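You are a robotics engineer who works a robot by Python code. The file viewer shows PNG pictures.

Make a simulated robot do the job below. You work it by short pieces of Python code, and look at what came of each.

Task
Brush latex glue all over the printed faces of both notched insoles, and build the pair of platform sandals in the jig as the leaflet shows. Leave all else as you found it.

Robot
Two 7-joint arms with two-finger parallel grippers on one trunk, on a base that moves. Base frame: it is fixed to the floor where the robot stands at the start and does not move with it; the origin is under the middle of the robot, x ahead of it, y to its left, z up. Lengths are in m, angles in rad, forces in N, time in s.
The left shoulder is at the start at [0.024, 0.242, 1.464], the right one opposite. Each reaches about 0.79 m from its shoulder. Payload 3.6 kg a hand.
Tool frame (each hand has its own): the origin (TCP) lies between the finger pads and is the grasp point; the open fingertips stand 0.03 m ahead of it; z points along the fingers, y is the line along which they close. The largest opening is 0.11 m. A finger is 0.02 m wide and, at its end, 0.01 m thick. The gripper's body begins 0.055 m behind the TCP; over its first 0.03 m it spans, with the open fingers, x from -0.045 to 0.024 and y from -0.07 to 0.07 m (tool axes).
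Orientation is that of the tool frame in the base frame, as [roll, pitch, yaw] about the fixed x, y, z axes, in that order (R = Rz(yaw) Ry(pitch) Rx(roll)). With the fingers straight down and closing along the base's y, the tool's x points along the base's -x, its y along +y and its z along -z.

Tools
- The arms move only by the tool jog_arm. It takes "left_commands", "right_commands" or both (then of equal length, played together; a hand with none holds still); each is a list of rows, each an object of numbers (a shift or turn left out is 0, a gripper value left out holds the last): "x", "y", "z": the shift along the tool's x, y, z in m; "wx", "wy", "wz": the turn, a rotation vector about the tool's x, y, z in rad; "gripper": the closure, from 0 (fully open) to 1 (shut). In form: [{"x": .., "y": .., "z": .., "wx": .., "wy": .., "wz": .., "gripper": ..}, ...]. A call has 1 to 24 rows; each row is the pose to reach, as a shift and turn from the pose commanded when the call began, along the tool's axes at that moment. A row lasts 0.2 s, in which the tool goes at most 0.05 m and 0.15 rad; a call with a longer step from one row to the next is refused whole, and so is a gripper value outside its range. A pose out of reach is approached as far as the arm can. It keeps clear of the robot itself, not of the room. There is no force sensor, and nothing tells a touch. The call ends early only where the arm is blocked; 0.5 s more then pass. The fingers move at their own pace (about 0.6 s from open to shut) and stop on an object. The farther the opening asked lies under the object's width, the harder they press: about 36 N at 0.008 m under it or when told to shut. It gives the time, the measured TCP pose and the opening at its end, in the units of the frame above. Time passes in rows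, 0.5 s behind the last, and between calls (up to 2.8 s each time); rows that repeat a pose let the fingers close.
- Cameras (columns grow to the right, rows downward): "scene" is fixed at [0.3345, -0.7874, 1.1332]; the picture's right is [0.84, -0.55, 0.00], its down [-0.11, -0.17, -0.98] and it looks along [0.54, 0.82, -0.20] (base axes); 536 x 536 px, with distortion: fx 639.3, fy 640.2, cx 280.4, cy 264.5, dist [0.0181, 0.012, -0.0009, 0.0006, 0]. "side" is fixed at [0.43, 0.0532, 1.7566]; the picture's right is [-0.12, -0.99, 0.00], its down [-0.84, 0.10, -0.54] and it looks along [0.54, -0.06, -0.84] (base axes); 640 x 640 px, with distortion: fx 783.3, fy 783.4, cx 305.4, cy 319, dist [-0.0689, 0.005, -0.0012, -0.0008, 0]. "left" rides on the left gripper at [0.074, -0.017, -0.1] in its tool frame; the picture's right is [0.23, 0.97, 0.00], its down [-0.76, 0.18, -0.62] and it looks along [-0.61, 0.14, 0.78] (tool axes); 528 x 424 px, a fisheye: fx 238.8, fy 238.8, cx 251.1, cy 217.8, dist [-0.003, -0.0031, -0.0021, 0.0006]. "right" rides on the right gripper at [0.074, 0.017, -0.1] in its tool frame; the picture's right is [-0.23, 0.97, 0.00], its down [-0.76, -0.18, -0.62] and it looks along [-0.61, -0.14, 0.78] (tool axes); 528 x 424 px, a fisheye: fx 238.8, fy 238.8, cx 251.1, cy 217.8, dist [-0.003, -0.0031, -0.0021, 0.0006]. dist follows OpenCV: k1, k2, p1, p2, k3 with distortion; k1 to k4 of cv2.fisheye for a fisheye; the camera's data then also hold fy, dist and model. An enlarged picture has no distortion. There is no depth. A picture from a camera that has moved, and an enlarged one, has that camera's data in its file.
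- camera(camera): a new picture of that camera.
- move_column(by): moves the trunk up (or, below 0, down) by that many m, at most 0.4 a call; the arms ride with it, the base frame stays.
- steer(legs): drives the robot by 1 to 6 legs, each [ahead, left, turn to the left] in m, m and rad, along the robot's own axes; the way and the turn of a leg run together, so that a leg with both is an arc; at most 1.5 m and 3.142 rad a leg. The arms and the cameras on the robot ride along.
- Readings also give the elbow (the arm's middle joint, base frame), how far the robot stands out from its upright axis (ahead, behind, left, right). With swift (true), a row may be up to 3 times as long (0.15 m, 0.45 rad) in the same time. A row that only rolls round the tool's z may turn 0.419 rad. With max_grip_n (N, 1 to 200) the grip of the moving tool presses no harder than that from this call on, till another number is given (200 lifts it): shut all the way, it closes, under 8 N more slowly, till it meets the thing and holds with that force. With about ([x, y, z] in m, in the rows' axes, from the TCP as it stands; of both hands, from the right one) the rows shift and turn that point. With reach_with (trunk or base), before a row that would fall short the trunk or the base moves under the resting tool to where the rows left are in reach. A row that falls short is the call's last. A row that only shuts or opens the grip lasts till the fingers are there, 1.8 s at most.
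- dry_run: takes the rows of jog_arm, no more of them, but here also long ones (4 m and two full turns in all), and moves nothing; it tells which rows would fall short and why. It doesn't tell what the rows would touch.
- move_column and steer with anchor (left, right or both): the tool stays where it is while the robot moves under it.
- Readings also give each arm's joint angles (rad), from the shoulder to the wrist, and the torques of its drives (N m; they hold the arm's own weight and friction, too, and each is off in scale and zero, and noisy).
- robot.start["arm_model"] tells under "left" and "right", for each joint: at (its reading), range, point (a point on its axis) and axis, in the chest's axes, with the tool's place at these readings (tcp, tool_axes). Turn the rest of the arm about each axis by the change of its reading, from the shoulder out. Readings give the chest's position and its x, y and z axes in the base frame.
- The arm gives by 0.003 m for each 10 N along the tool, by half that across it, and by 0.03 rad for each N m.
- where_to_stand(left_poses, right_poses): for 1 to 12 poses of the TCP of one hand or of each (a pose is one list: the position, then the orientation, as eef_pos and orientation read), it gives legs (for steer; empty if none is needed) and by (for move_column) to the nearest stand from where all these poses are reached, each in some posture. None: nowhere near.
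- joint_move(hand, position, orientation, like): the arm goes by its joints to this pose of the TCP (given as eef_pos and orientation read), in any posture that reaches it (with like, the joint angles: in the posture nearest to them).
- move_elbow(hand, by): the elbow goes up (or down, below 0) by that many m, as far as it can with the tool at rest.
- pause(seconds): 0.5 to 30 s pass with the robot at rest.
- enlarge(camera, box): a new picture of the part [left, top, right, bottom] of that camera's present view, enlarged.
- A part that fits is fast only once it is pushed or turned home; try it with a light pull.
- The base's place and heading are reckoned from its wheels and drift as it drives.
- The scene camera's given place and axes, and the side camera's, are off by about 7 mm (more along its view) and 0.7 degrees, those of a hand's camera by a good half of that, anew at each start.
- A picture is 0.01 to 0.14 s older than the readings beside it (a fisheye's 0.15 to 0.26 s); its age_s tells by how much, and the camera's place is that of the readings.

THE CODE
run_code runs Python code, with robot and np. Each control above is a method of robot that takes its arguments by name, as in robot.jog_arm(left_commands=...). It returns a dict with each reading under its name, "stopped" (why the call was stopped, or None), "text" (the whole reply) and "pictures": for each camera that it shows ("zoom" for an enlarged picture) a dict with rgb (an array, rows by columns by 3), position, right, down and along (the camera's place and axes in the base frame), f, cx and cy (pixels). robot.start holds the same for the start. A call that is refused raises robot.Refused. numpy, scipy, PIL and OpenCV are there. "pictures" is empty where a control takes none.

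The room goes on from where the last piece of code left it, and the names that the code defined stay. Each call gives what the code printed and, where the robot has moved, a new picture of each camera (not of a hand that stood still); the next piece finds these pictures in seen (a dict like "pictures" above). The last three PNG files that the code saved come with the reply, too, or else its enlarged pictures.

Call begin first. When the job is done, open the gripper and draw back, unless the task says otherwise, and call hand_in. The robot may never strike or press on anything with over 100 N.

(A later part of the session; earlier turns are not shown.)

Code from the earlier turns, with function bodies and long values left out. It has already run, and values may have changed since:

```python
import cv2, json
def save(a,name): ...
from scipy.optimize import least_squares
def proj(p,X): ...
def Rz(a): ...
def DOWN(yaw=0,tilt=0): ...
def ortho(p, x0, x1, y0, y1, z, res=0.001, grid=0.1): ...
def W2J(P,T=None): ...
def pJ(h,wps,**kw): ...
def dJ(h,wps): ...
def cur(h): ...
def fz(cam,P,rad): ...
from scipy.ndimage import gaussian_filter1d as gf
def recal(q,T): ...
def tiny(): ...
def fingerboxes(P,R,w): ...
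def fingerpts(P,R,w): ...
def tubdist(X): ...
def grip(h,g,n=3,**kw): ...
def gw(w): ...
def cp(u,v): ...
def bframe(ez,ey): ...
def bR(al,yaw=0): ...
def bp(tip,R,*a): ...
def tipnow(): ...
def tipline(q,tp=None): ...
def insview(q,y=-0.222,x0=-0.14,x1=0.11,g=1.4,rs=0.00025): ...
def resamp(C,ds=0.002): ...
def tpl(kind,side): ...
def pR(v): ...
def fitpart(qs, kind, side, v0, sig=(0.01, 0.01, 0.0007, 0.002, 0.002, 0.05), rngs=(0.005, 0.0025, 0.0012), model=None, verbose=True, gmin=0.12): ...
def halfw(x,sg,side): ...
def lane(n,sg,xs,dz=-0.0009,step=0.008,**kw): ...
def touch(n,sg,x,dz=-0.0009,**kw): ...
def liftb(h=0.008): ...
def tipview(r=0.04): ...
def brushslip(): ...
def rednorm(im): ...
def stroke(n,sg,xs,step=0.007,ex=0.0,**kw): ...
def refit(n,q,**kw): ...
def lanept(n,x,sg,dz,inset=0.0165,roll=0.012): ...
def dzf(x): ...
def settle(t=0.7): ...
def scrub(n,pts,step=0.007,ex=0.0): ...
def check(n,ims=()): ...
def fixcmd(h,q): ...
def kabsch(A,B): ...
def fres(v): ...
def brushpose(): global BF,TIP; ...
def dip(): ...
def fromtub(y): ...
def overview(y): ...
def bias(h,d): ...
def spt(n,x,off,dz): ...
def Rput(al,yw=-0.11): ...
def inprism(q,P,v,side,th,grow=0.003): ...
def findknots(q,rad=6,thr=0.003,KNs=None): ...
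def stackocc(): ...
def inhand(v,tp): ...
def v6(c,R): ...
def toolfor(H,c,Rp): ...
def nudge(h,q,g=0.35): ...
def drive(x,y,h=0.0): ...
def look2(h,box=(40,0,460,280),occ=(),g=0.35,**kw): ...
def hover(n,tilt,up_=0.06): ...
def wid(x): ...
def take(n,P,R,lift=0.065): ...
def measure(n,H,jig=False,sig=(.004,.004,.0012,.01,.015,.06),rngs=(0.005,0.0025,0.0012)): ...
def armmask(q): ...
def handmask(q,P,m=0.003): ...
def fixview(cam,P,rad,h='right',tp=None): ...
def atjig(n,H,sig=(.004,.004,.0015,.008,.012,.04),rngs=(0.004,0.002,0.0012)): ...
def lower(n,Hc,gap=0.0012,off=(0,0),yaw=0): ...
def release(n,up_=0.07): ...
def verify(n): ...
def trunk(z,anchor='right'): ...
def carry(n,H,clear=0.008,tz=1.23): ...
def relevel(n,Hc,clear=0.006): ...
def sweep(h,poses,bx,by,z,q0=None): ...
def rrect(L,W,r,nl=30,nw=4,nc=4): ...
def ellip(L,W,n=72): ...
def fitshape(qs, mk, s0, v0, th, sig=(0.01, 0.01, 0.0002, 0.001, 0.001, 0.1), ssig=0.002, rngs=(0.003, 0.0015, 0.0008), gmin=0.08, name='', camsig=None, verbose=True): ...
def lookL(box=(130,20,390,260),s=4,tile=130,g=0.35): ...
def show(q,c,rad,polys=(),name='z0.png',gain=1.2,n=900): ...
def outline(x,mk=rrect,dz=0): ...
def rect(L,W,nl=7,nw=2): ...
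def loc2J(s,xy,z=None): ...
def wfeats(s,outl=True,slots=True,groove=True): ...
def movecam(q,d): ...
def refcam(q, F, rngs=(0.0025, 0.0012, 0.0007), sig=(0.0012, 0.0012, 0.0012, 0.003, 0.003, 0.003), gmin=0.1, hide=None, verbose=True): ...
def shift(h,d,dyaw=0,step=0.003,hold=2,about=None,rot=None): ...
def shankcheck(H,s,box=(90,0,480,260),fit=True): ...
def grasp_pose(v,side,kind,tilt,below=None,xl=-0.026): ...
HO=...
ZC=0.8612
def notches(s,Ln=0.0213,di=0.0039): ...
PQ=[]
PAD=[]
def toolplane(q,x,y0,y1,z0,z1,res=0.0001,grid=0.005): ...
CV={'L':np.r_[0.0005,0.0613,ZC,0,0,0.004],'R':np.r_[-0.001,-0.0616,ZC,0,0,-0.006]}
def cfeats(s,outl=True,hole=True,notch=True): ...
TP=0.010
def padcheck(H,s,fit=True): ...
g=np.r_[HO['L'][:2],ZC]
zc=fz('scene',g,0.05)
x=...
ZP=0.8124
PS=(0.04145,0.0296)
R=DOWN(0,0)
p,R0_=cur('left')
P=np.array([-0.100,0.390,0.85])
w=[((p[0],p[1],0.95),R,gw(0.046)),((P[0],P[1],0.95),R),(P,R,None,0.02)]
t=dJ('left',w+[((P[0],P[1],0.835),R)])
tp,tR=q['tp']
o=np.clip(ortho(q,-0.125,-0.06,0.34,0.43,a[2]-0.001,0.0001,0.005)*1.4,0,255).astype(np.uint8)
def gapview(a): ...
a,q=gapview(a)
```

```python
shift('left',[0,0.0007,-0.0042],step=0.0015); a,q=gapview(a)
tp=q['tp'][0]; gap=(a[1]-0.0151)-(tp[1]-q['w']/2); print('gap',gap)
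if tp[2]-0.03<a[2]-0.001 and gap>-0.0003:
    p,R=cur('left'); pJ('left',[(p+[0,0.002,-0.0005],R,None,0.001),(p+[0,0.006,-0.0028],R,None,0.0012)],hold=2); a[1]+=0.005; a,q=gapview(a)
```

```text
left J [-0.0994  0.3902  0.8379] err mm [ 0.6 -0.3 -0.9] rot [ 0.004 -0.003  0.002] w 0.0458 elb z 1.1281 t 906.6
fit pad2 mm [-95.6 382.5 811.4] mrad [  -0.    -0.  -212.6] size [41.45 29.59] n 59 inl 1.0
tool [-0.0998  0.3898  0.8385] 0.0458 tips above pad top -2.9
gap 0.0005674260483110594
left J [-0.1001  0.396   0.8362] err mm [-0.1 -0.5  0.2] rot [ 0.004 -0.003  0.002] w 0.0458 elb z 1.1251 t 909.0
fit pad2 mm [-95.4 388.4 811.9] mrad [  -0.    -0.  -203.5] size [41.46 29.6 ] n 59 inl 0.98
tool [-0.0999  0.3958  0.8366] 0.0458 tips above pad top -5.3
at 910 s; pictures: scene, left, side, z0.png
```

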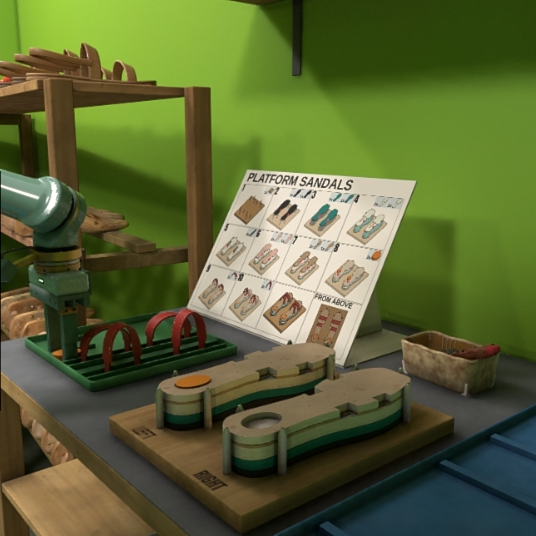

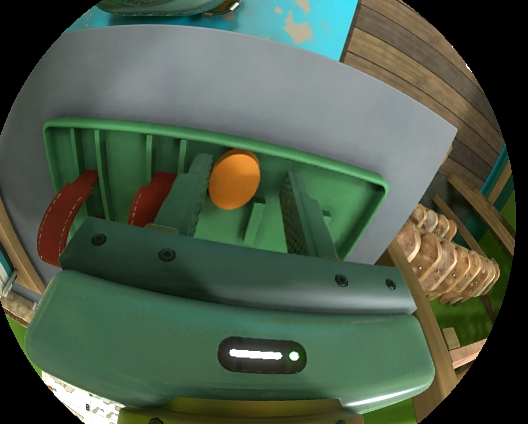

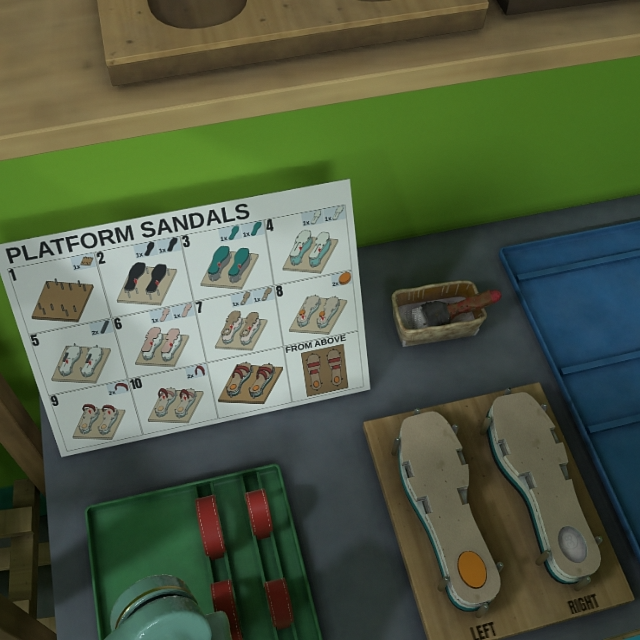

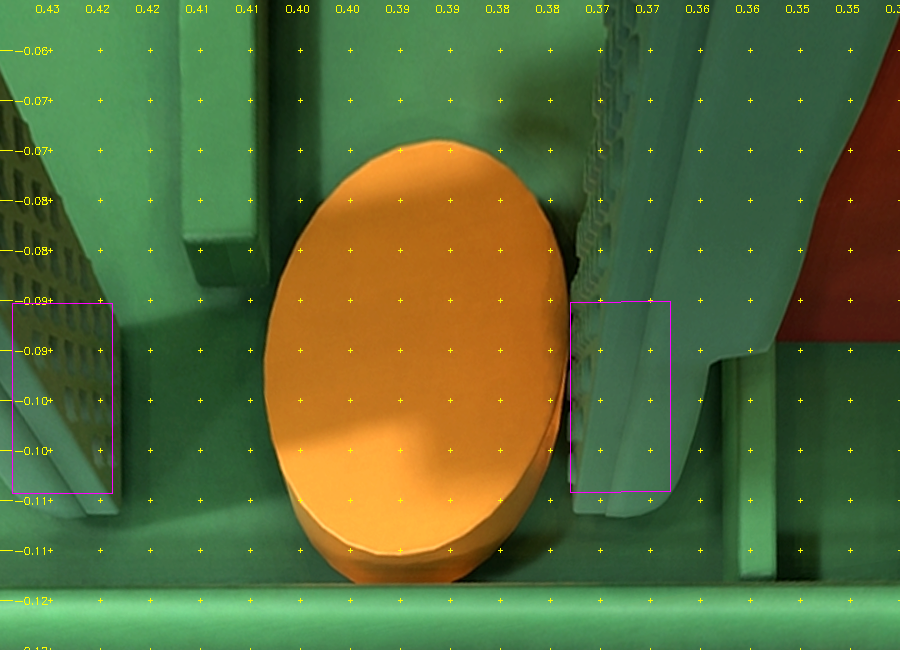

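```python
shift('left',[0,-0.0038,0.0004],step=0.002,hold=1); grip('left',gw(0.038),3)
shift('left',[0.0008,-0.0035,0],-0.1,step=0.002); P,R=cur('left')
r=grip('left',1.0,5,max_grip_n=20)
r=pJ('left',[(P+[0.001,0,0.005],R,None,0.0025),(P+[0.001,0.004,0.04],R,None,0.015)])
q=lookL(g=0); tp=q['tp']; H0=inhand(a[:6],(P,R)); v0=v6(tp[0]+tp[1]@(H0[0]*[1,0,1]),tp[1]@H0[1])
x=fitshape(q,ellip,PS,v0,TP,name='pad in hand',ssig=0.00003,sig=(.002,.002,.001,.005,.03,.15),rngs=(0.002,0.001,0.0006))
HP=inhand(x[:6],tp); print(HP,q['w']); show(q,x[:3],0.04,[outline(x,ellip)],n=700); show(fz('scene',x[:3],0.04),x[:3],0.04,[outline(x,ellip)],'z1.png',n=600)
```

```text
left J [-0.1011  0.3921  0.8375] err mm [-1.1 -0.6  1.1] rot [ 0.004 -0.003  0.002] w 0.0458 elb z 1.1237 t 910.3
grip left 0.0381 None err [ 0.4 -0.4 -0.2]
left J [-0.0992  0.3889  0.8362] err mm [ 0.  -0.3 -0.2] rot [ 0.004 -0.001  0.   ] w 0.0381 elb z 1.125 t 912.2
grip left 0.029 None err [0.3 0.2 0.3]
left J [-0.0984  0.3928  0.8779] err mm [-0.2 -0.4  1.5] rot [ 0.004 -0.001  0.   ] w 0.029 elb z 1.1443 t 915.4
fit pad in hand mm [-94.5 392.3 851.7] mrad [   3.4    8.9 -203.2] size [41.45 29.6 ] n 40 inl 1.0
(array([-0.0036,  0.0002,  0.0253]), array([[-0.9945, -0.1038, -0.0105],
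       [-0.1038,  0.9946,  0.0011],
       [ 0.0103,  0.0022, -0.9999]])) 0.029
at 916 s; pictures: scene, left, side, z0.png, z1.png
```

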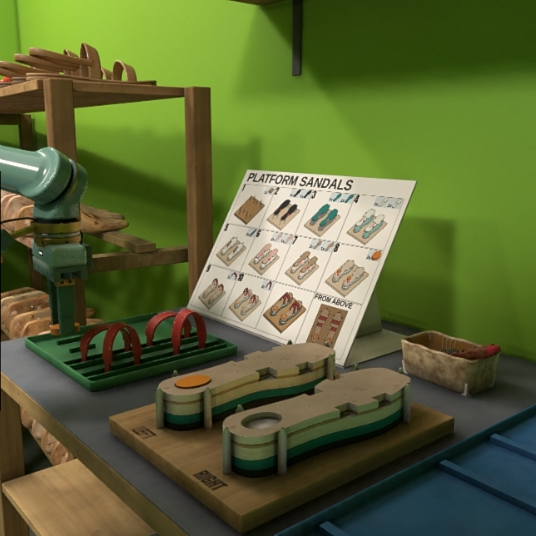

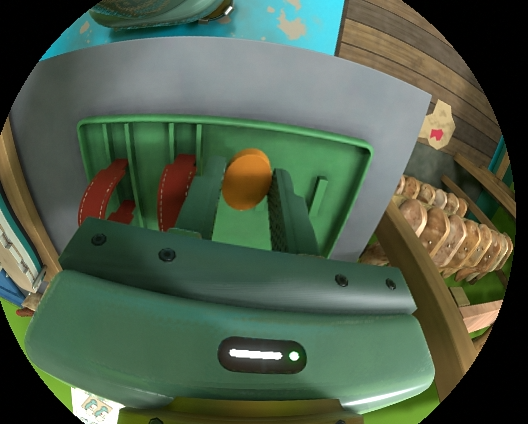

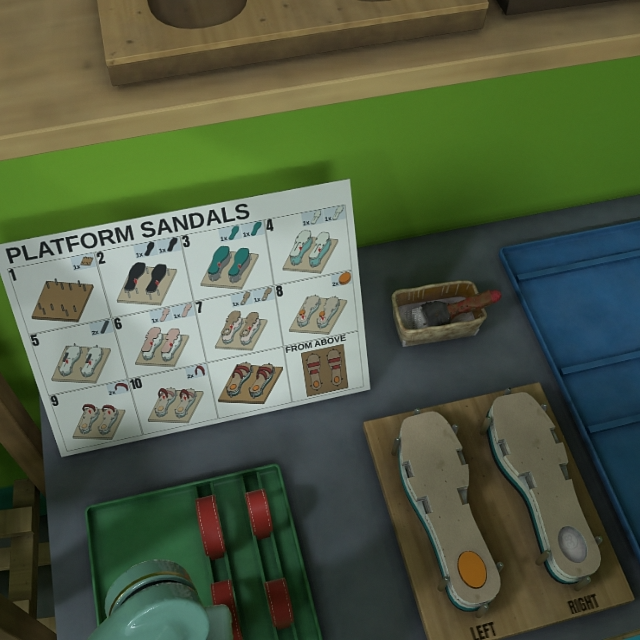

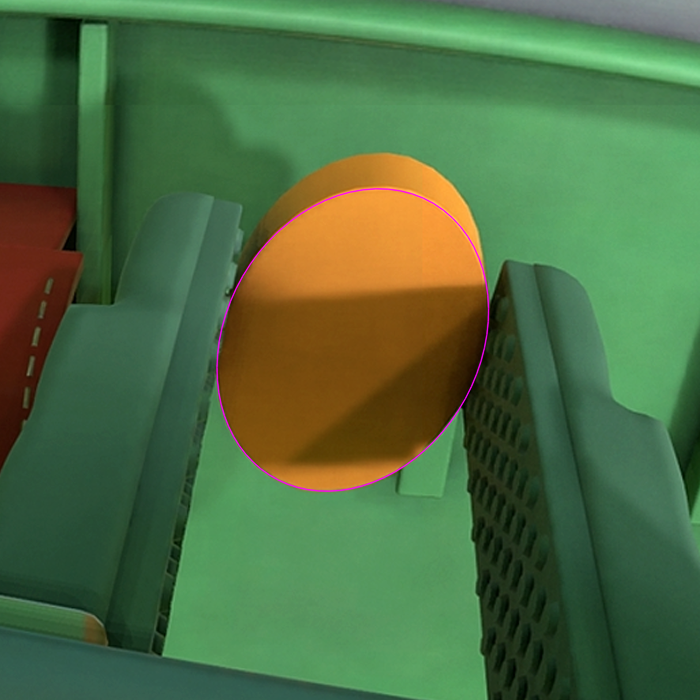

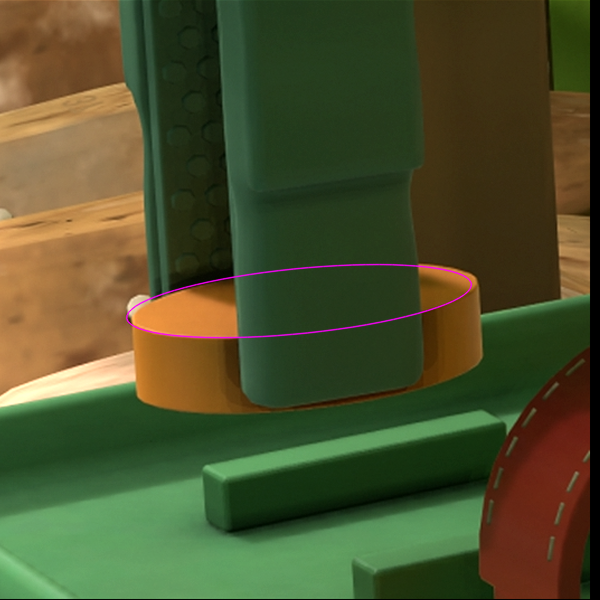

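```python
def padcheck(H,s,fit=True):
    q=lookL((90,0,450,260),s=3,tile=130,g=0); v0=v6(q['tp'][0]+q['tp'][1]@H[0],q['tp'][1]@H[1]); x0=np.r_[v0,PS]
    q=refcam(q,cfeats('L',hole=False)+cfeats('R')+cfeats('R',outl=False,notch=False),hide=[np.vstack([outline(x0,ellip),outline(x0,ellip,dz=-TP)])],sig=(.0012,.0012,.0012,.002,.002,.003))
    v0=v6(q['tp'][0]+q['tp'][1]@H[0],q['tp'][1]@H[1]); x=np.r_[v0,PS]
    zc=fixview('scene',v0[:3],0.05,h='left',tp=q['tp']); zc.pop('tp')
    if fit: x=fitshape([q,zc],ellip,PS,v0,TP,name='pad',ssig=0.00005,sig=(.0015,.001,.0015,.01,.02,.03),rngs=(0.0012,0.0007))
    g=np.r_[HO[s][:2],ZC]; bc=x[:3]-pR(x)[1][:,2]*TP
    print(' off hole mm',np.round((bc[:2]-g[:2])*1000,1),'yaw',round(x[5]-CV[s][5],4),'bottom above cover',round((bc[2]-ZC)*1000,1),'tips',round((q['tp'][0][2]-0.03-ZC)*1000,1))
    go=outline(np.r_[g,0,0,CV[s][5],0.0434,0.0315],ellip)
    show(q,x[:3],0.04,[outline(x,ellip,dz=-TP),go],gain=1.4,n=700); show(zc,x[:3],0.04,[outline(x,ellip),outline(x,ellip,dz=-TP),go],'z1.png',gain=1.3,n=700)
    return x,q
HP=(HP[0],DOWN(0,0).T@Rz(-0.104))
p,R=cur('left'); P1,R1=toolfor(HP,np.r_[HO['R'][:2],ZC+TP+0.005],Rz(CV['R'][5]))
w=[((p[0],p[1],0.94),R,None,0.02),((P1[0],P1[1],0.94),R1,None,0.03),(P1,R1,None,0.015)]
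t=dJ('left',w+[(P1-[0,0,0.012],R1)]); print(t); assert 'every' in t
r=pJ('left',w,hold=2); x,q=padcheck(HP,'R'); print(r['left_joint angles'])
```

```text
every row is in reach
left J [-0.0866 -0.0615  0.9014] err mm [-0.9  0.1 -0.1] rot [-0.003 -0.002 -0.002] w 0.029 elb z 1.0949 t 921.4
refcam [ 1.6  0.2 -0.2  1.1 -0.8  1.9] n 89 inl 0.84 sd [0.12 0.06 0.28 1.54 1.63 1.02]
fit pad mm [-81.2 -61.5 875.9] mrad [ 0.5 18.5 -8.6] size [41.44 29.59] n 81 inl 1.0
 off hole mm [ 0.8 -0.3] yaw -0.0026 bottom above cover 4.7 tips 9.6
[1.223, -0.131, -1.499, 1.377, 1.737, -1.958, 2.218]
at 922 s; pictures: scene, left, side, z0.png, z1.png
```

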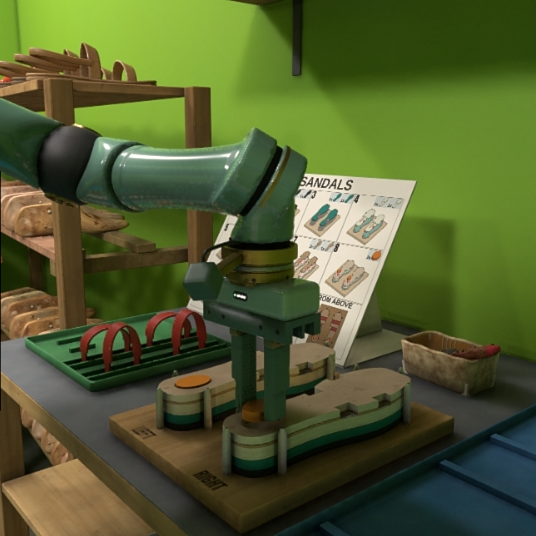

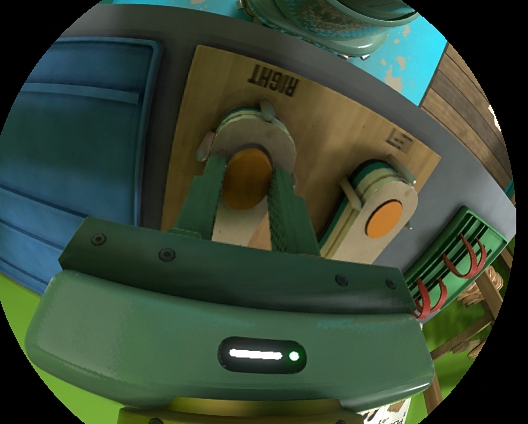

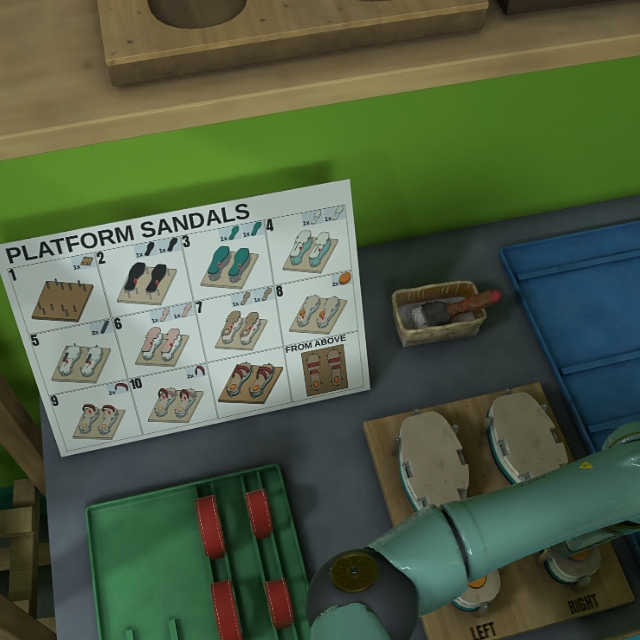

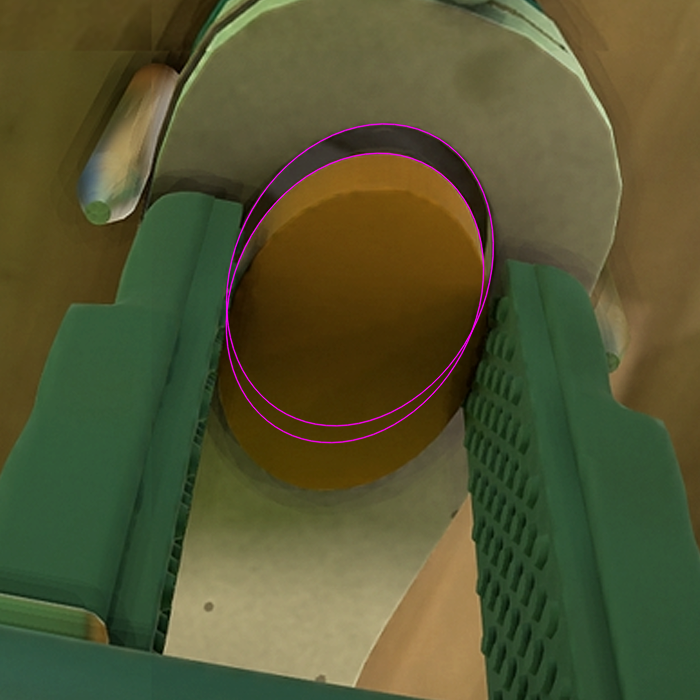

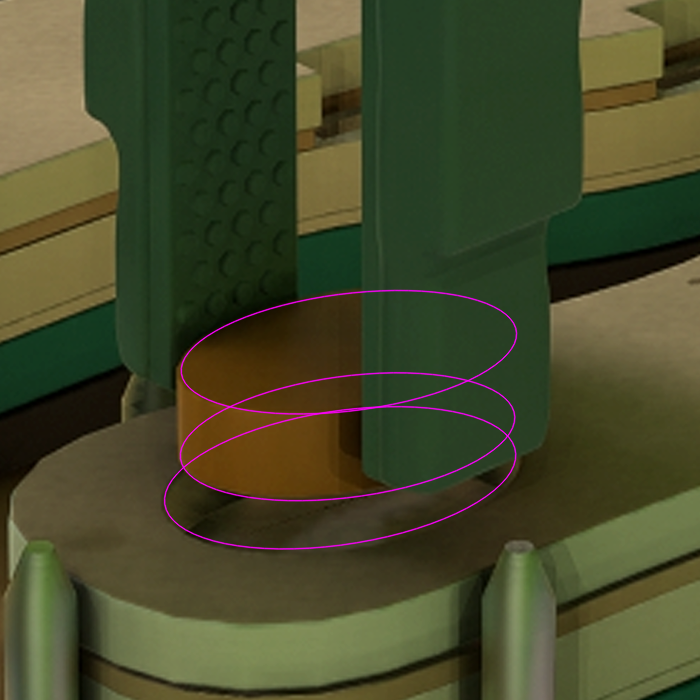

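```python
HP=inhand(x[:6],q['tp']); shift('left',[-0.0006,0.0003,-0.0038],-0.002,about=x[:3]); x,q=padcheck(HP,'R',fit=False)
```

```text
left J [-0.0853 -0.0604  0.8984] err mm [1.1 1.  0.7] rot [-0.003 -0.     0.   ] w 0.029 elb z 1.094 t 922.9
refcam [ 1.1  0.5  0.2  1.1 -1.6  2.2] n 55 inl 0.85 sd [0.18 0.08 0.35 1.8  1.83 1.08]
 off hole mm [ 0.5 -0. ] yaw -0.0028 bottom above cover 1.7 tips 6.6
at 924 s; pictures: scene, left, side, z0.png, z1.png
```

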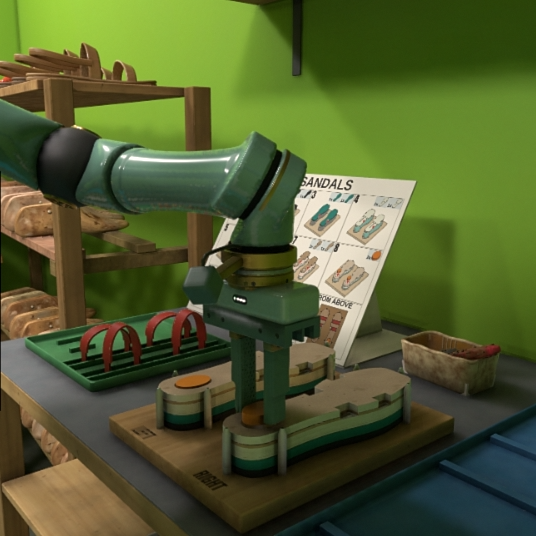

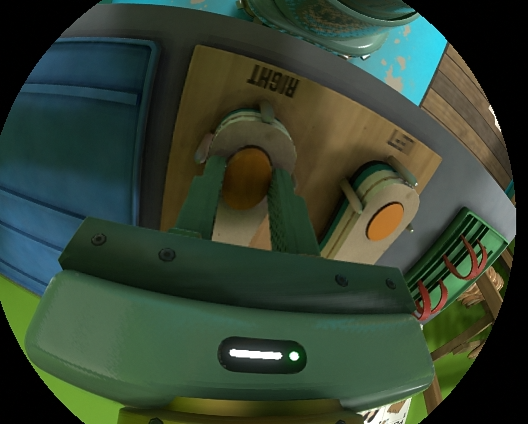

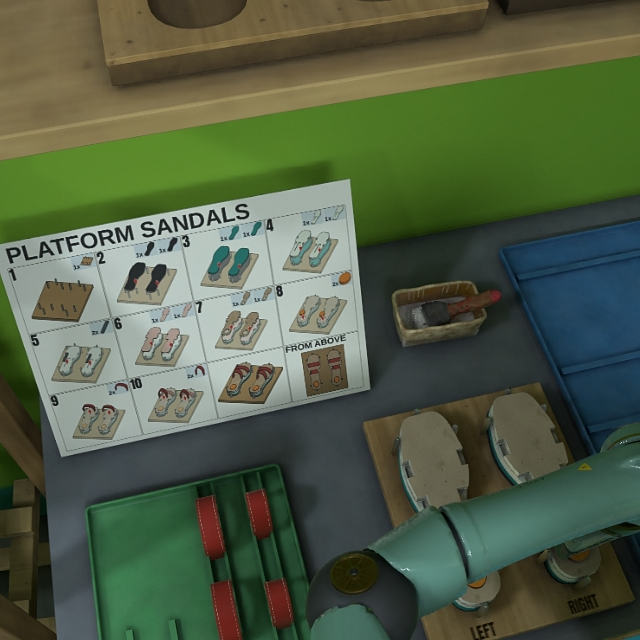

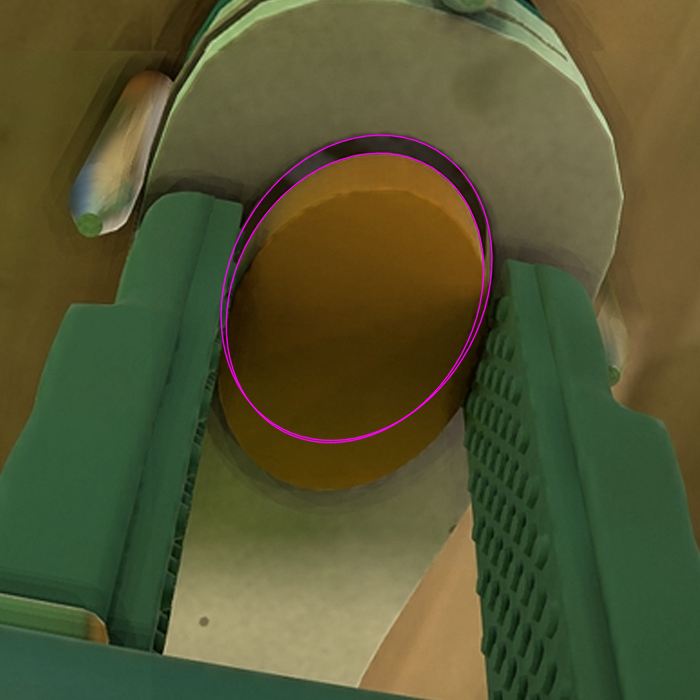

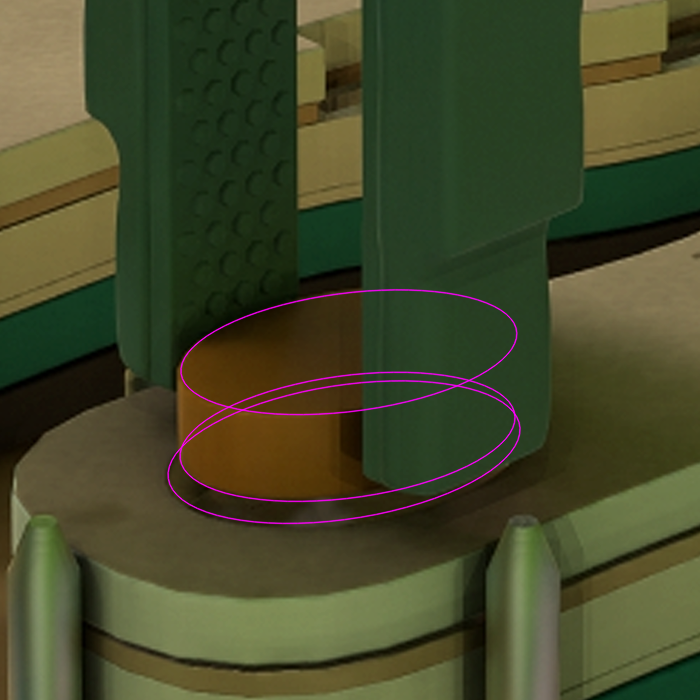

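```python
shift('left',[-0.0004,0.0,-0.0052],0,step=0.001); x,q=padcheck(HP,'R',fit=False)
if x[2]-TP<ZC-0.002:
    grip('left',gw(0.034),3); p,R=cur('left')
    pJ('left',[(p+[0,0,0.012],R,None,0.004),(p+[0,0,0.05],R,gw(0.05),0.02)])
    q=lookL((90,0,450,260),s=3,g=0); q=refcam(q,cfeats('L',hole=False)+cfeats('R',hole=False))
    g=np.r_[HO['R'][:2],ZC]; zc=fz('scene',g,0.05)
    x=fitshape([q,zc],ellip,PS,np.r_[g[:2],ZC+0.002,0,0,0],0,sig=(.002,.002,.002,.03,.03,.1),ssig=0.0002,rngs=(0.0012,0.0007),name='pad R')
    show(q,g,0.045,[],gain=1.3,n=600); show(zc,g,0.045,[outline(x,ellip)],'z1.png',n=700)
```

```text
left J [-0.0866 -0.0632  0.892 ] err mm [ 0.1 -1.9 -0.5] rot [-0.003 -0.002  0.   ] w 0.029 elb z 1.089 t 925.2
refcam [ 1.3  0.7  0.3 -0.1 -1.3  1.9] n 47 inl 0.94 sd [0.18 0.1  0.37 1.87 1.86 1.13]
 off hole mm [-0.1 -0.1] yaw -0.0027 bottom above cover -3.2 tips 1.7
grip left 0.0339 None err [-1.6 -0.9  0.2]
left J [-0.087  -0.0629  0.9442] err mm [-0.2 -1.5  1.7] rot [-0.003 -0.002  0.   ] w 0.0501 elb z 1.122 t 928.4
refcam [ 0.5  0.4 -1.   5.2 -7.4  2.8] n 128 inl 0.89 sd [0.26 0.1  0.24 1.42 2.13 0.86]
fit pad R mm [-82.5 -61.3 862.7] mrad [ 2.8  1.  -5. ] size [41.36 29.46] n 144 inl 1.0
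at 929 s; pictures: scene, left, side, z0.png, z1.png
```

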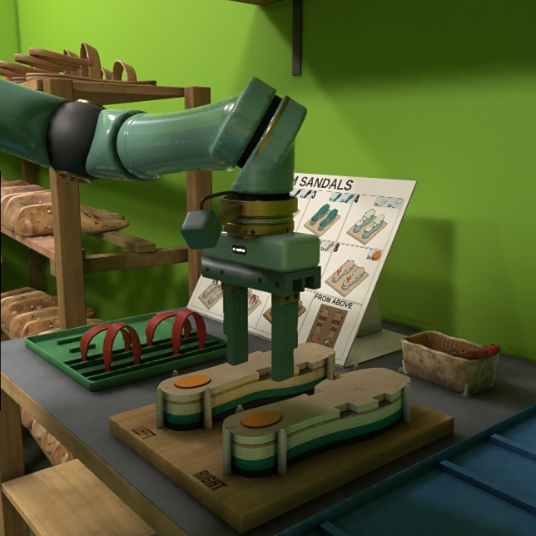

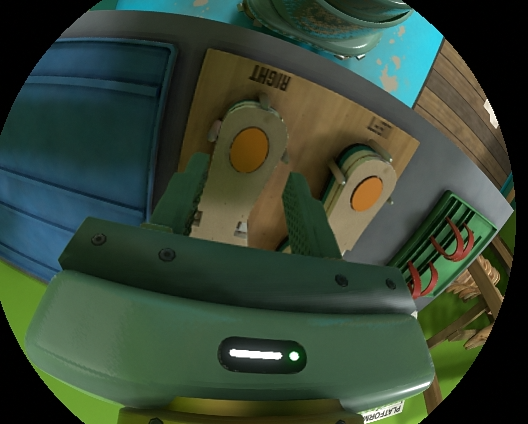

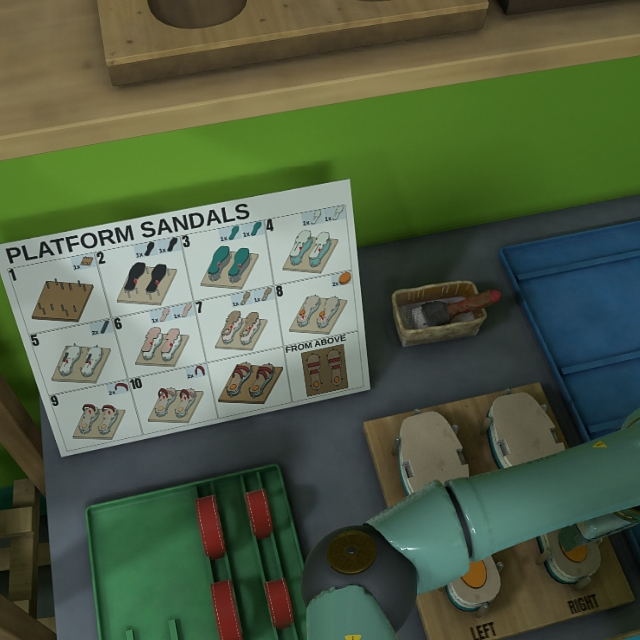

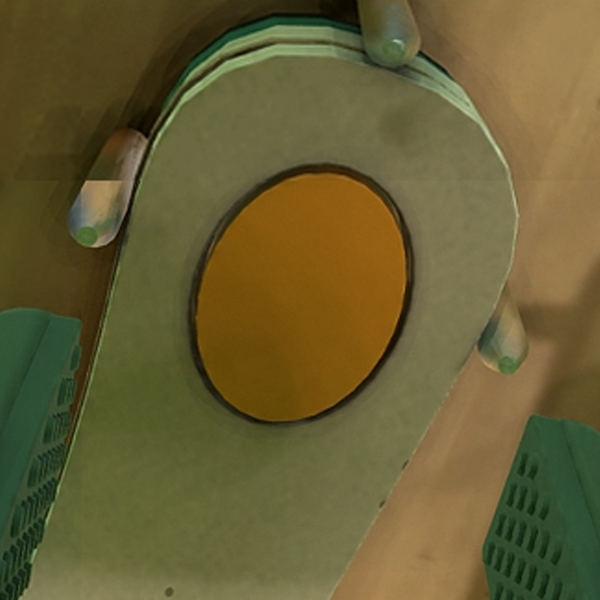

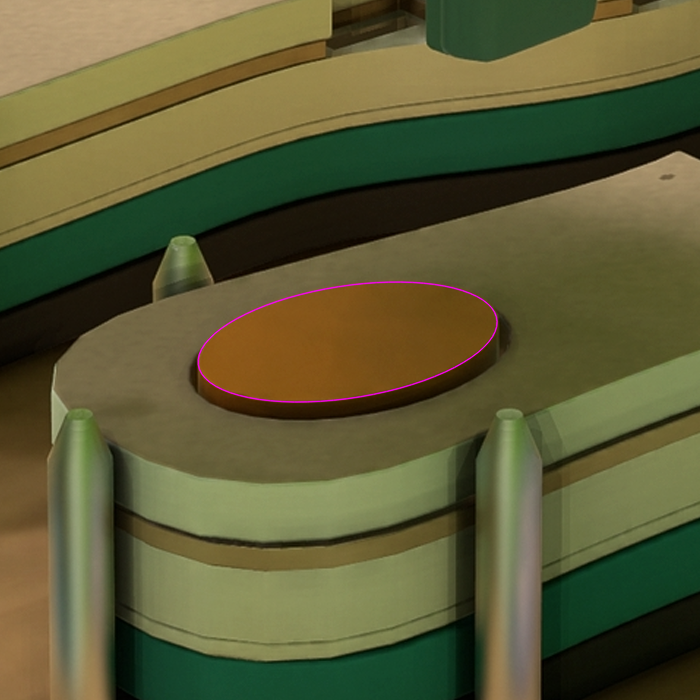

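```python
p,R=cur('left'); w=[((p[0],p[1],0.96),R,gw(0.11)),((-0.03,0.2,0.96),DOWN(-0.8,0)),((0.0,0.385,0.93),DOWN(-np.pi/2,0))]
t=dJ('left',w); print(t); assert 'every' in t
r=pJ('left',w); q=lookL((70,0,490,280),s=4,tile=140); SQ=[q]; print(q['position'],r['left_joint angles'],W2J(r['left_elbow']))
def vplane(q,y,x0,x1,z0,z1,res=0.0002,grid=0.01,axis='y'):
    Z,X=np.meshgrid(np.arange(z1,z0,-res),np.arange(x0,x1,res),indexing='ij')
    P=np.c_[X.ravel(),np.full(X.size,y),Z.ravel()] if axis=='y' else np.c_[np.full(X.size,y),X.ravel(),Z.ravel()]
    uv=proj(q,P).reshape(*Z.shape,2).astype(np.float32); im=cv2.remap(np.ascontiguousarray(q['rgb']),uv[...,0],uv[...,1],cv2.INTER_CUBIC).copy()
    if grid:
        for z in np.arange(np.ceil(z0/grid)*grid,z1,grid):
            cv2.putText(im,f'{z*1000:.0f}',(2,int((z1-z)/res)+4),0,0.35,(255,255,0),1)
            for x in np.arange(np.ceil(x0/grid)*grid,x1,grid): cv2.drawMarker(im,(int(round((x-x0)/res)),int(round((z1-z)/res))),(255,255,0),cv2.MARKER_CROSS,5,1)
        for x in np.arange(np.ceil(x0/grid)*grid,x1,grid): cv2.putText(im,f'{x*1000:.0f}',(int((x-x0)/res)-8,12),0,0.35,(255,255,0),1)
    return im
save(np.vstack([vplane(q,0.356,-0.11,0.11,0.795,0.875),vplane(q,0.294,-0.11,0.11,0.795,0.885)]),'z0.png')
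zc=fixview('scene',(-0.0,0.31,0.83),0.13); ZSTR=zc; show(zc,np.array([0,0.31,0.83]),0.125,[],'z1.png',n=1100)
```

```text
every row is in reach
left J [0.0006 0.3857 0.9306] err mm [0.6 0.7 0.6] rot [ 0.003 -0.001 -0.   ] w 0.11 elb z 1.0817 t 932.6
[-0.0137  0.4556  1.0327] [0.855, 0.887, -0.761, 1.726, 1.855, -2.164, -0.225] [-0.2545  0.5234  1.0817]
at 933 s; pictures: scene, left, side, z0.png, z1.png
```

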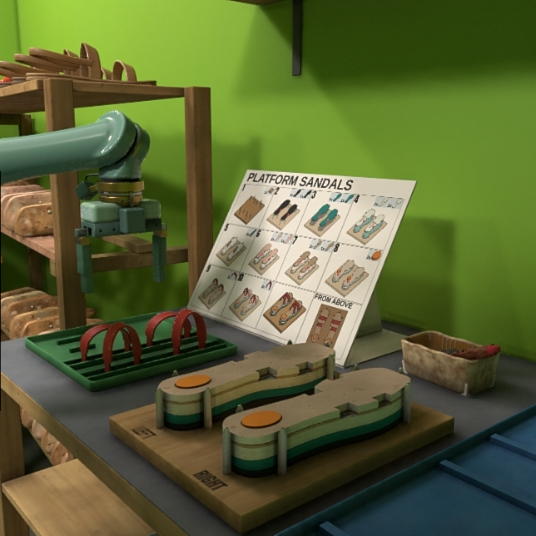

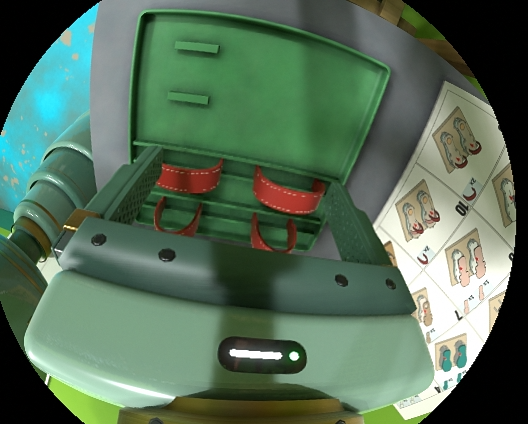

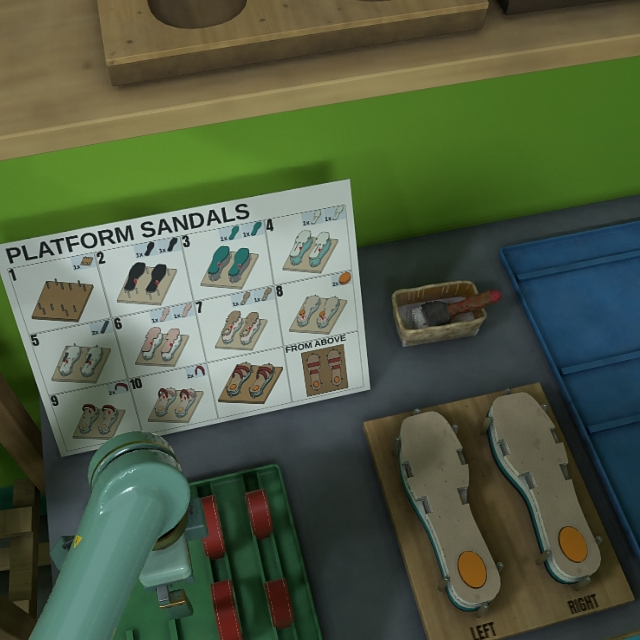

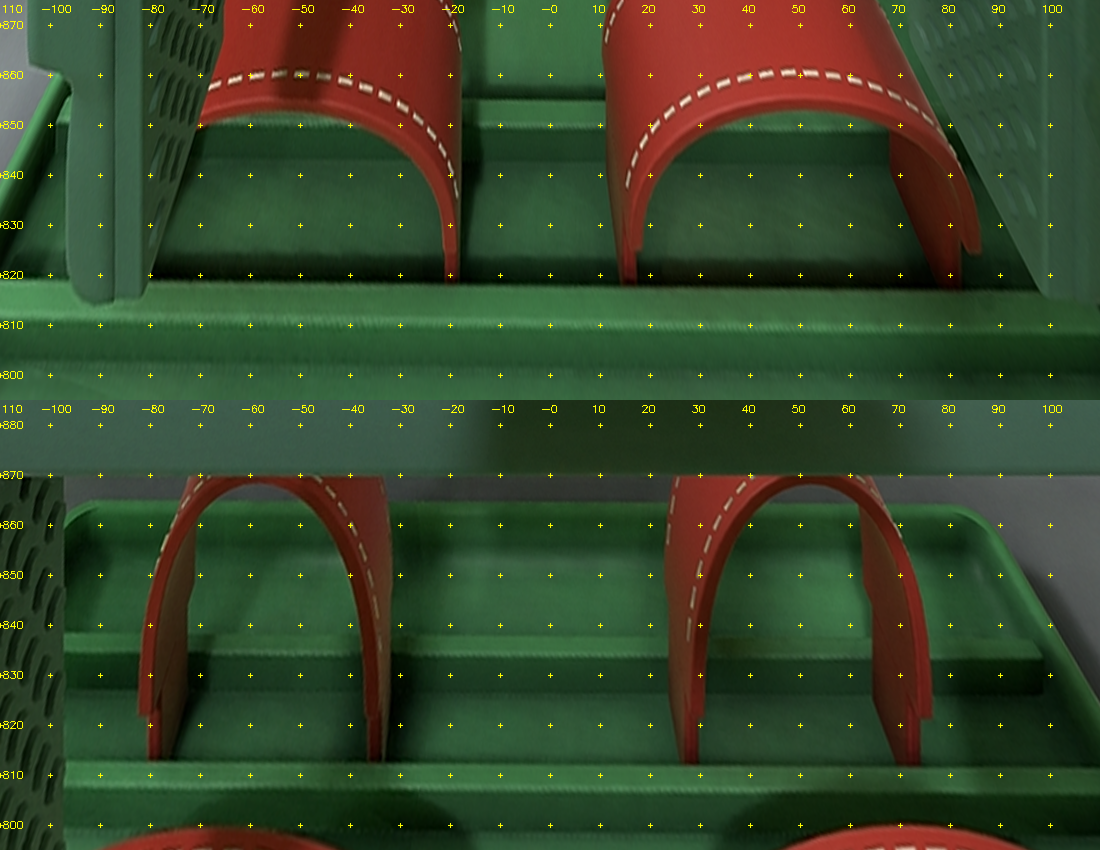

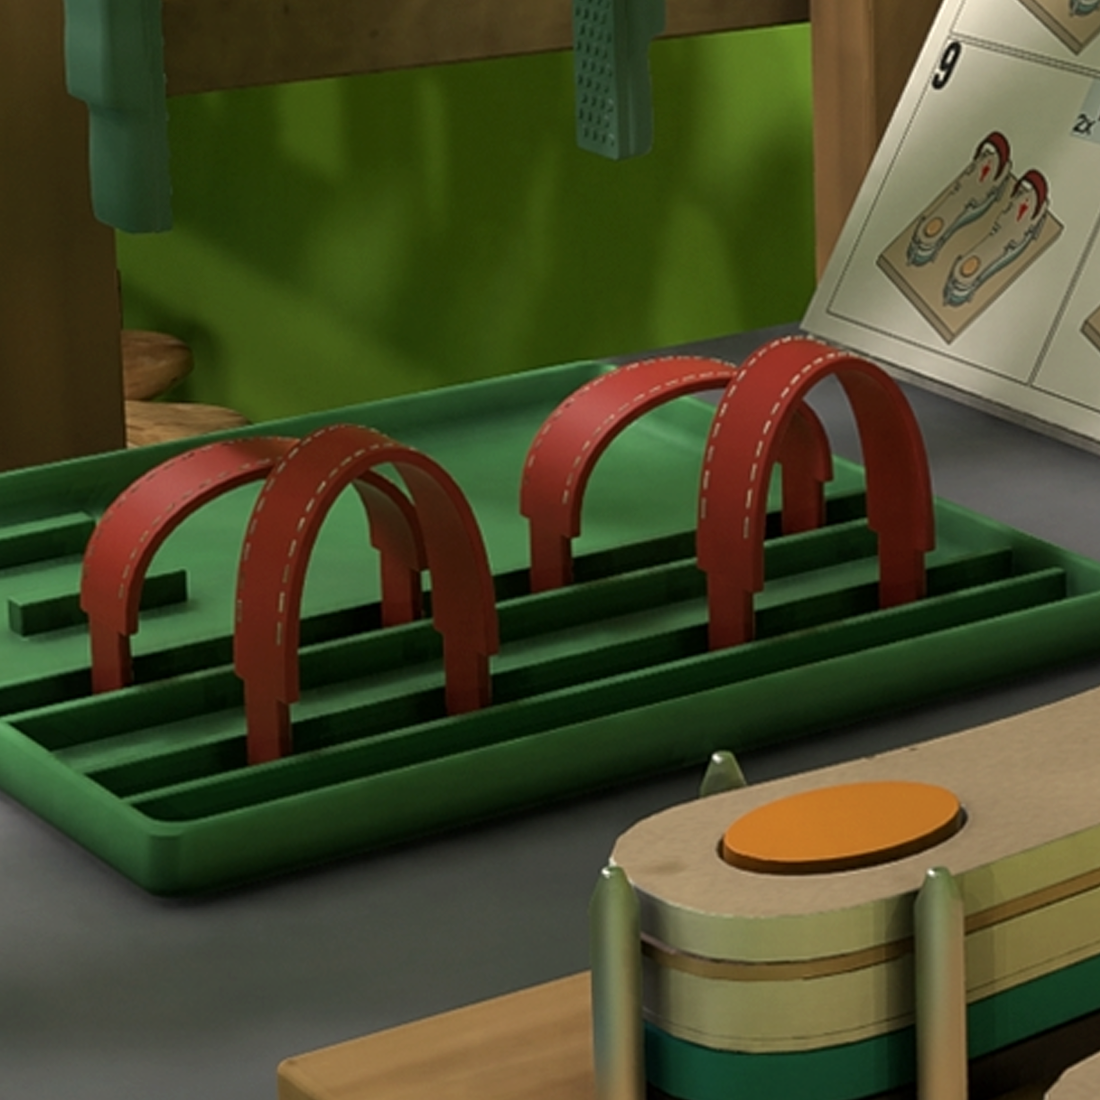

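```python
def strapmesh(S,h,t,Wb,Wt,Lt,n=20):
    a=np.linspace(0,np.pi,n+1); c=np.c_[S/2*np.cos(a),h*np.sin(a)]; nr=np.c_[np.cos(a)/(S/2),np.sin(a)/h]; nr/=np.linalg.norm(nr,axis=1)[:,None]
    o=c+nr*t/2; i=c-nr*t/2; boxes=[]; E=[]
    for k in range(n):
        quad=[o[k],o[k+1],i[k+1],i[k]]; boxes.append(np.array([[x,*p] for x in(-Wb/2,Wb/2) for p in quad]))
        for x in(-Wb/2,Wb/2):
            for cv in(o,i): E.append(([x,*cv[k]],[x,*cv[k+1]],1))
    for sg in(-1,1):
        ys=(sg*S/2-t/2,sg*S/2+t/2); boxes.append(np.array([[x,y,z] for x in(-Wt/2,Wt/2) for y in ys for z in(0,-Lt)]))
        for y in ys:
            for x in(-1,1): E.append(([x*Wt/2,y,-0.001],[x*Wt/2,y,-Lt+0.0007],7)); E.append(([x*(Wt/2+0.0005),y,0],[x*(Wb/2-0.0005),y,0],2))
            E.append(([-Wt/2+0.001,y,-Lt],[Wt/2-0.001,y,-Lt],6))
        for x in(-1,1): E.append(([x*Wt/2,ys[0]+0.0004,-Lt],[x*Wt/2,ys[1]-0.0004,-Lt],3))
    P=[];T=[]
    for p0,p1,m in E:
        p0=np.array(p0);p1=np.array(p1); d=(p1-p0)/np.linalg.norm(p1-p0)
        for u in (np.arange(m)+.5)/m: P.append(p0+(p1-p0)*u); T.append(d)
    return boxes,np.array(P),np.array(T)
def hullmask(q,boxes,dil=0):
    M=np.zeros(q['rgb'].shape[:2],np.uint8)
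    for b in boxes: cv2.fillConvexPoly(M,np.round(cv2.convexHull(proj(q,b).astype(np.float32))*16).astype(np.int32),1,8,4)
    return cv2.dilate(M,np.ones((2*dil+1,)*2,np.uint8)) if dil else M
def rayhit(o,P,box):
    # does the segment from o to each P cross the box (centre, axes, half sizes)?
    c,R,hs=box; a=(o-c)@R; d=(P-o)@R
    with np.errstate(divide='ignore',invalid='ignore'): t0=(-hs-a)/d; t1=(hs-a)/d
    lo=np.minimum(t0,t1).max(1); hi=np.maximum(t0,t1).min(1); return (lo<hi)&(hi>0)&(lo<0.999)
def handboxes(tp,w,m=0.0008):
    p,R=tp; B=[]
    for sg in(-1,1):
        B.append((p+R@[0,sg*(w/2+0.0055),0.016],R,np.array([0.0102+m,0.0047,0.0148+m])))
        B.append((p+R@[0,sg*(w/2+0.008),-0.027],R,np.array([0.0112+m,0.0075,0.030])))
    B.append((p+R@[-0.0105,0,-0.09],R,np.array([0.036,0.072,0.036]))); return B
def redmap(q):
    if 'red' not in q:
        I=q['rgb'].astype(np.float32); q['red']=cv2.GaussianBlur((I[...,0]-I[...,1])/(I[...,0]+I[...,1]+8),(0,0),0.6)
    return q['red']
def fitstrap(qs,v0,s0,sig=(.003,.003,.002,.02,.02,.03),ssig=0.001,rngs=(0.002,0.001,0.0006),occ=(),zmin=0,name='',verbose=True):
    x0=np.r_[v0,s0]; x=x0.copy(); sg=np.r_[sig,np.ones(6)*ssig]
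    for rng in rngs:
        obs=[]; c,R=pR(x); B,P0,T0=strapmesh(*x[6:]); P=c+P0@R.T; T=T0@R.T
        for q in qs:
            M=hullmask(q,[c+b@R.T for b in B]); u=proj(q,P); t=proj(q,P+T*0.0005)-u; tn=np.linalg.norm(t,axis=1); t/=tn[:,None]+1e-9; n=np.c_[-t[:,1],t[:,0]]
            ppm=np.linalg.norm(proj(q,P+np.cross(P-q['position'],[0,0,1.])/np.linalg.norm(np.cross(P-q['position'],[0,0,1.]),axis=1)[:,None]*0.001)-u,axis=1)  # px per mm
            Hh,Ww=M.shape; g=lambda uv:M[np.clip(np.round(uv[:,1]).astype(int),0,Hh-1),np.clip(np.round(uv[:,0]).astype(int),0,Ww-1)]
            a_,b_=g(u+n*1.6),g(u-n*1.6); ok=(a_!=b_)&(tn>0.15*ppm*0.5); n=n*np.where(a_>0,-1,1)[:,None]
            ok&=(g(u+n*(ppm*rng*1000*1.2+2)[:,None])==0)&(P[:,2]>zmin)&(u[:,0]>8)&(u[:,0]<Ww-8)&(u[:,1]>8)&(u[:,1]<Hh-8)
            for bx in occ: ok&=~rayhit(q['position'],P,bx)
            ss=np.linspace(-1,1,41)[None,:]*(ppm*rng*1000+1)[:,None]; uv=u[:,None,:]+ss[...,None]*n[:,None,:]; Rm=redmap(q)
            I=np.mean([cv2.remap(Rm,(uv[...,0]+k*t[:,None,0]).astype(np.float32),(uv[...,1]+k*t[:,None,1]).astype(np.float32),cv2.INTER_LINEAR) for k in(-1.5,0,1.5)],0)
            G=-gf(I,1.5,axis=1,order=1,mode='nearest'); k=G.argmax(1); i=np.arange(len(P)); kk=np.clip(k,1,39); den=G[i,kk-1]-2*G[i,kk]+G[i,kk+1]
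            s=(kk-20+np.clip((G[i,kk-1]-G[i,kk+1])/(2*den-1e-12),-1,1))/20*(ppm*rng*1000+1)
            ok&=(k>0)&(k<40)&(I[i,np.maximum(k-8,0)]>0.27)&(I[i,np.maximum(k-8,0)]-I[i,np.minimum(k+8,40)]>0.1)
            obs.append((q,ok,(u+n*s[:,None])[ok],n[ok],np.maximum(ppm[ok]*0.12,0.6)))
        def f(x):
            c,R=pR(x); P=c+strapmesh(*x[6:])[1]@R.T; return np.concatenate([((proj(q,P[ok])-U)*n).sum(1)/w if ok.any() else np.zeros(0) for q,ok,U,n,w in obs])
        so=least_squares(lambda x:np.r_[(lambda r:np.sign(r)*np.sqrt(np.log1p(r*r)))(f(x)),(x-x0)/sg],x,x_scale=0.001,max_nfev=25); x=so.x
    r=f(x)
    if verbose: print('strap',name,'mm',np.round(x[:3]*1000,1),'mrad',np.round(x[3:6]*1000,1),'S h t Wb Wt Lt',np.round(x[6:]*1000,2),'n',[int(o[1].sum()) for o in obs],'inl',round(float(np.mean(abs(r)<1.5)),2))
    for q,ok,U,n,w in obs: q['U']=U
    return x
def strapwire(x):
    c,R=pR(x); S,h,t,Wb,Wt,Lt=x[6:]; B=strapmesh(*x[6:])[0]; L=[]
    for j in(0,4): 
        o=np.array([b[j] for b in B[:-2]]+[B[-3][j+1]]); i=np.array([b[j+3] for b in B[:-2]]+[B[-3][j+2]]); L.append(np.vstack([o,i[::-1],o[:1]]))
    for b in B[-2:]: L+=[b[[0,1,3,2]],b[[4,5,7,6]],b[[1,5]],b[[3,7]]]
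    return [c+l@R.T for l in L]
SW0=np.array([0.0676,0.030,0.0026,0.024,0.0158,0.021]); SN0=np.array([0.0448,0.046,0.0026,0.022,0.0158,0.021])
STR={}
zs=fixview('side',(0.0,0.31,0.83),0.13)
for nm,xy,s0 in(('WF',(0.0505,0.3445),SW0),('WN',(-0.055,0.3445),SW0),('NF',(0.0525,0.283),SN0),('NN',(-0.0585,0.283),SN0)):
    STR[nm]=fitstrap([SQ[0],PQ[0]] if nm[1]=='N' else [SQ[0]],np.r_[xy,0.824,0,0,-np.pi/2],s0,sig=(.003,.003,.001,.01,.01,.02),ssig=0.0005,rngs=(0.003,0.0015,0.0008),occ=handboxes(SQ[0]['tp'],SQ[0]['w']),zmin=0.814,name=nm)
show(SQ[0],np.array([0,0.32,0.83]),0.13,sum([strapwire(x) for x in STR.values()],[]),n=1200)
show(ZSTR,np.array([0,0.31,0.83]),0.115,sum([strapwire(x) for x in STR.values()],[]),'z1.png',n=1200)
```

```text
strap WF mm [ 51.5 343.1 824.1] mrad [   -8.2     1.2 -1552.9] S h t Wb Wt Lt [67.85 29.41  2.92 23.91 15.8  21.  ] n [27] inl 0.78
strap WN mm [-53.2 343.8 825.5] mrad [  -30.5    -4.1 -1556.5] S h t Wb Wt Lt [68.26 29.84  1.65 24.01 15.8  21.  ] n [21, 32] inl 0.62
strap NF mm [ 52.3 281.7 824.9] mrad [   -0.3     9.9 -1569.6] S h t Wb Wt Lt [45.48 46.16  3.21 22.12 15.66 21.  ] n [14] inl 0.79
strap NN mm [-57.8 283.8 825.2] mrad [  -10.1   -15.5 -1553. ] S h t Wb Wt Lt [45.24 46.06  3.03 23.19 15.35 21.  ] n [5, 19] inl 0.75
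at 933 s; pictures: z0.png, z1.png
```

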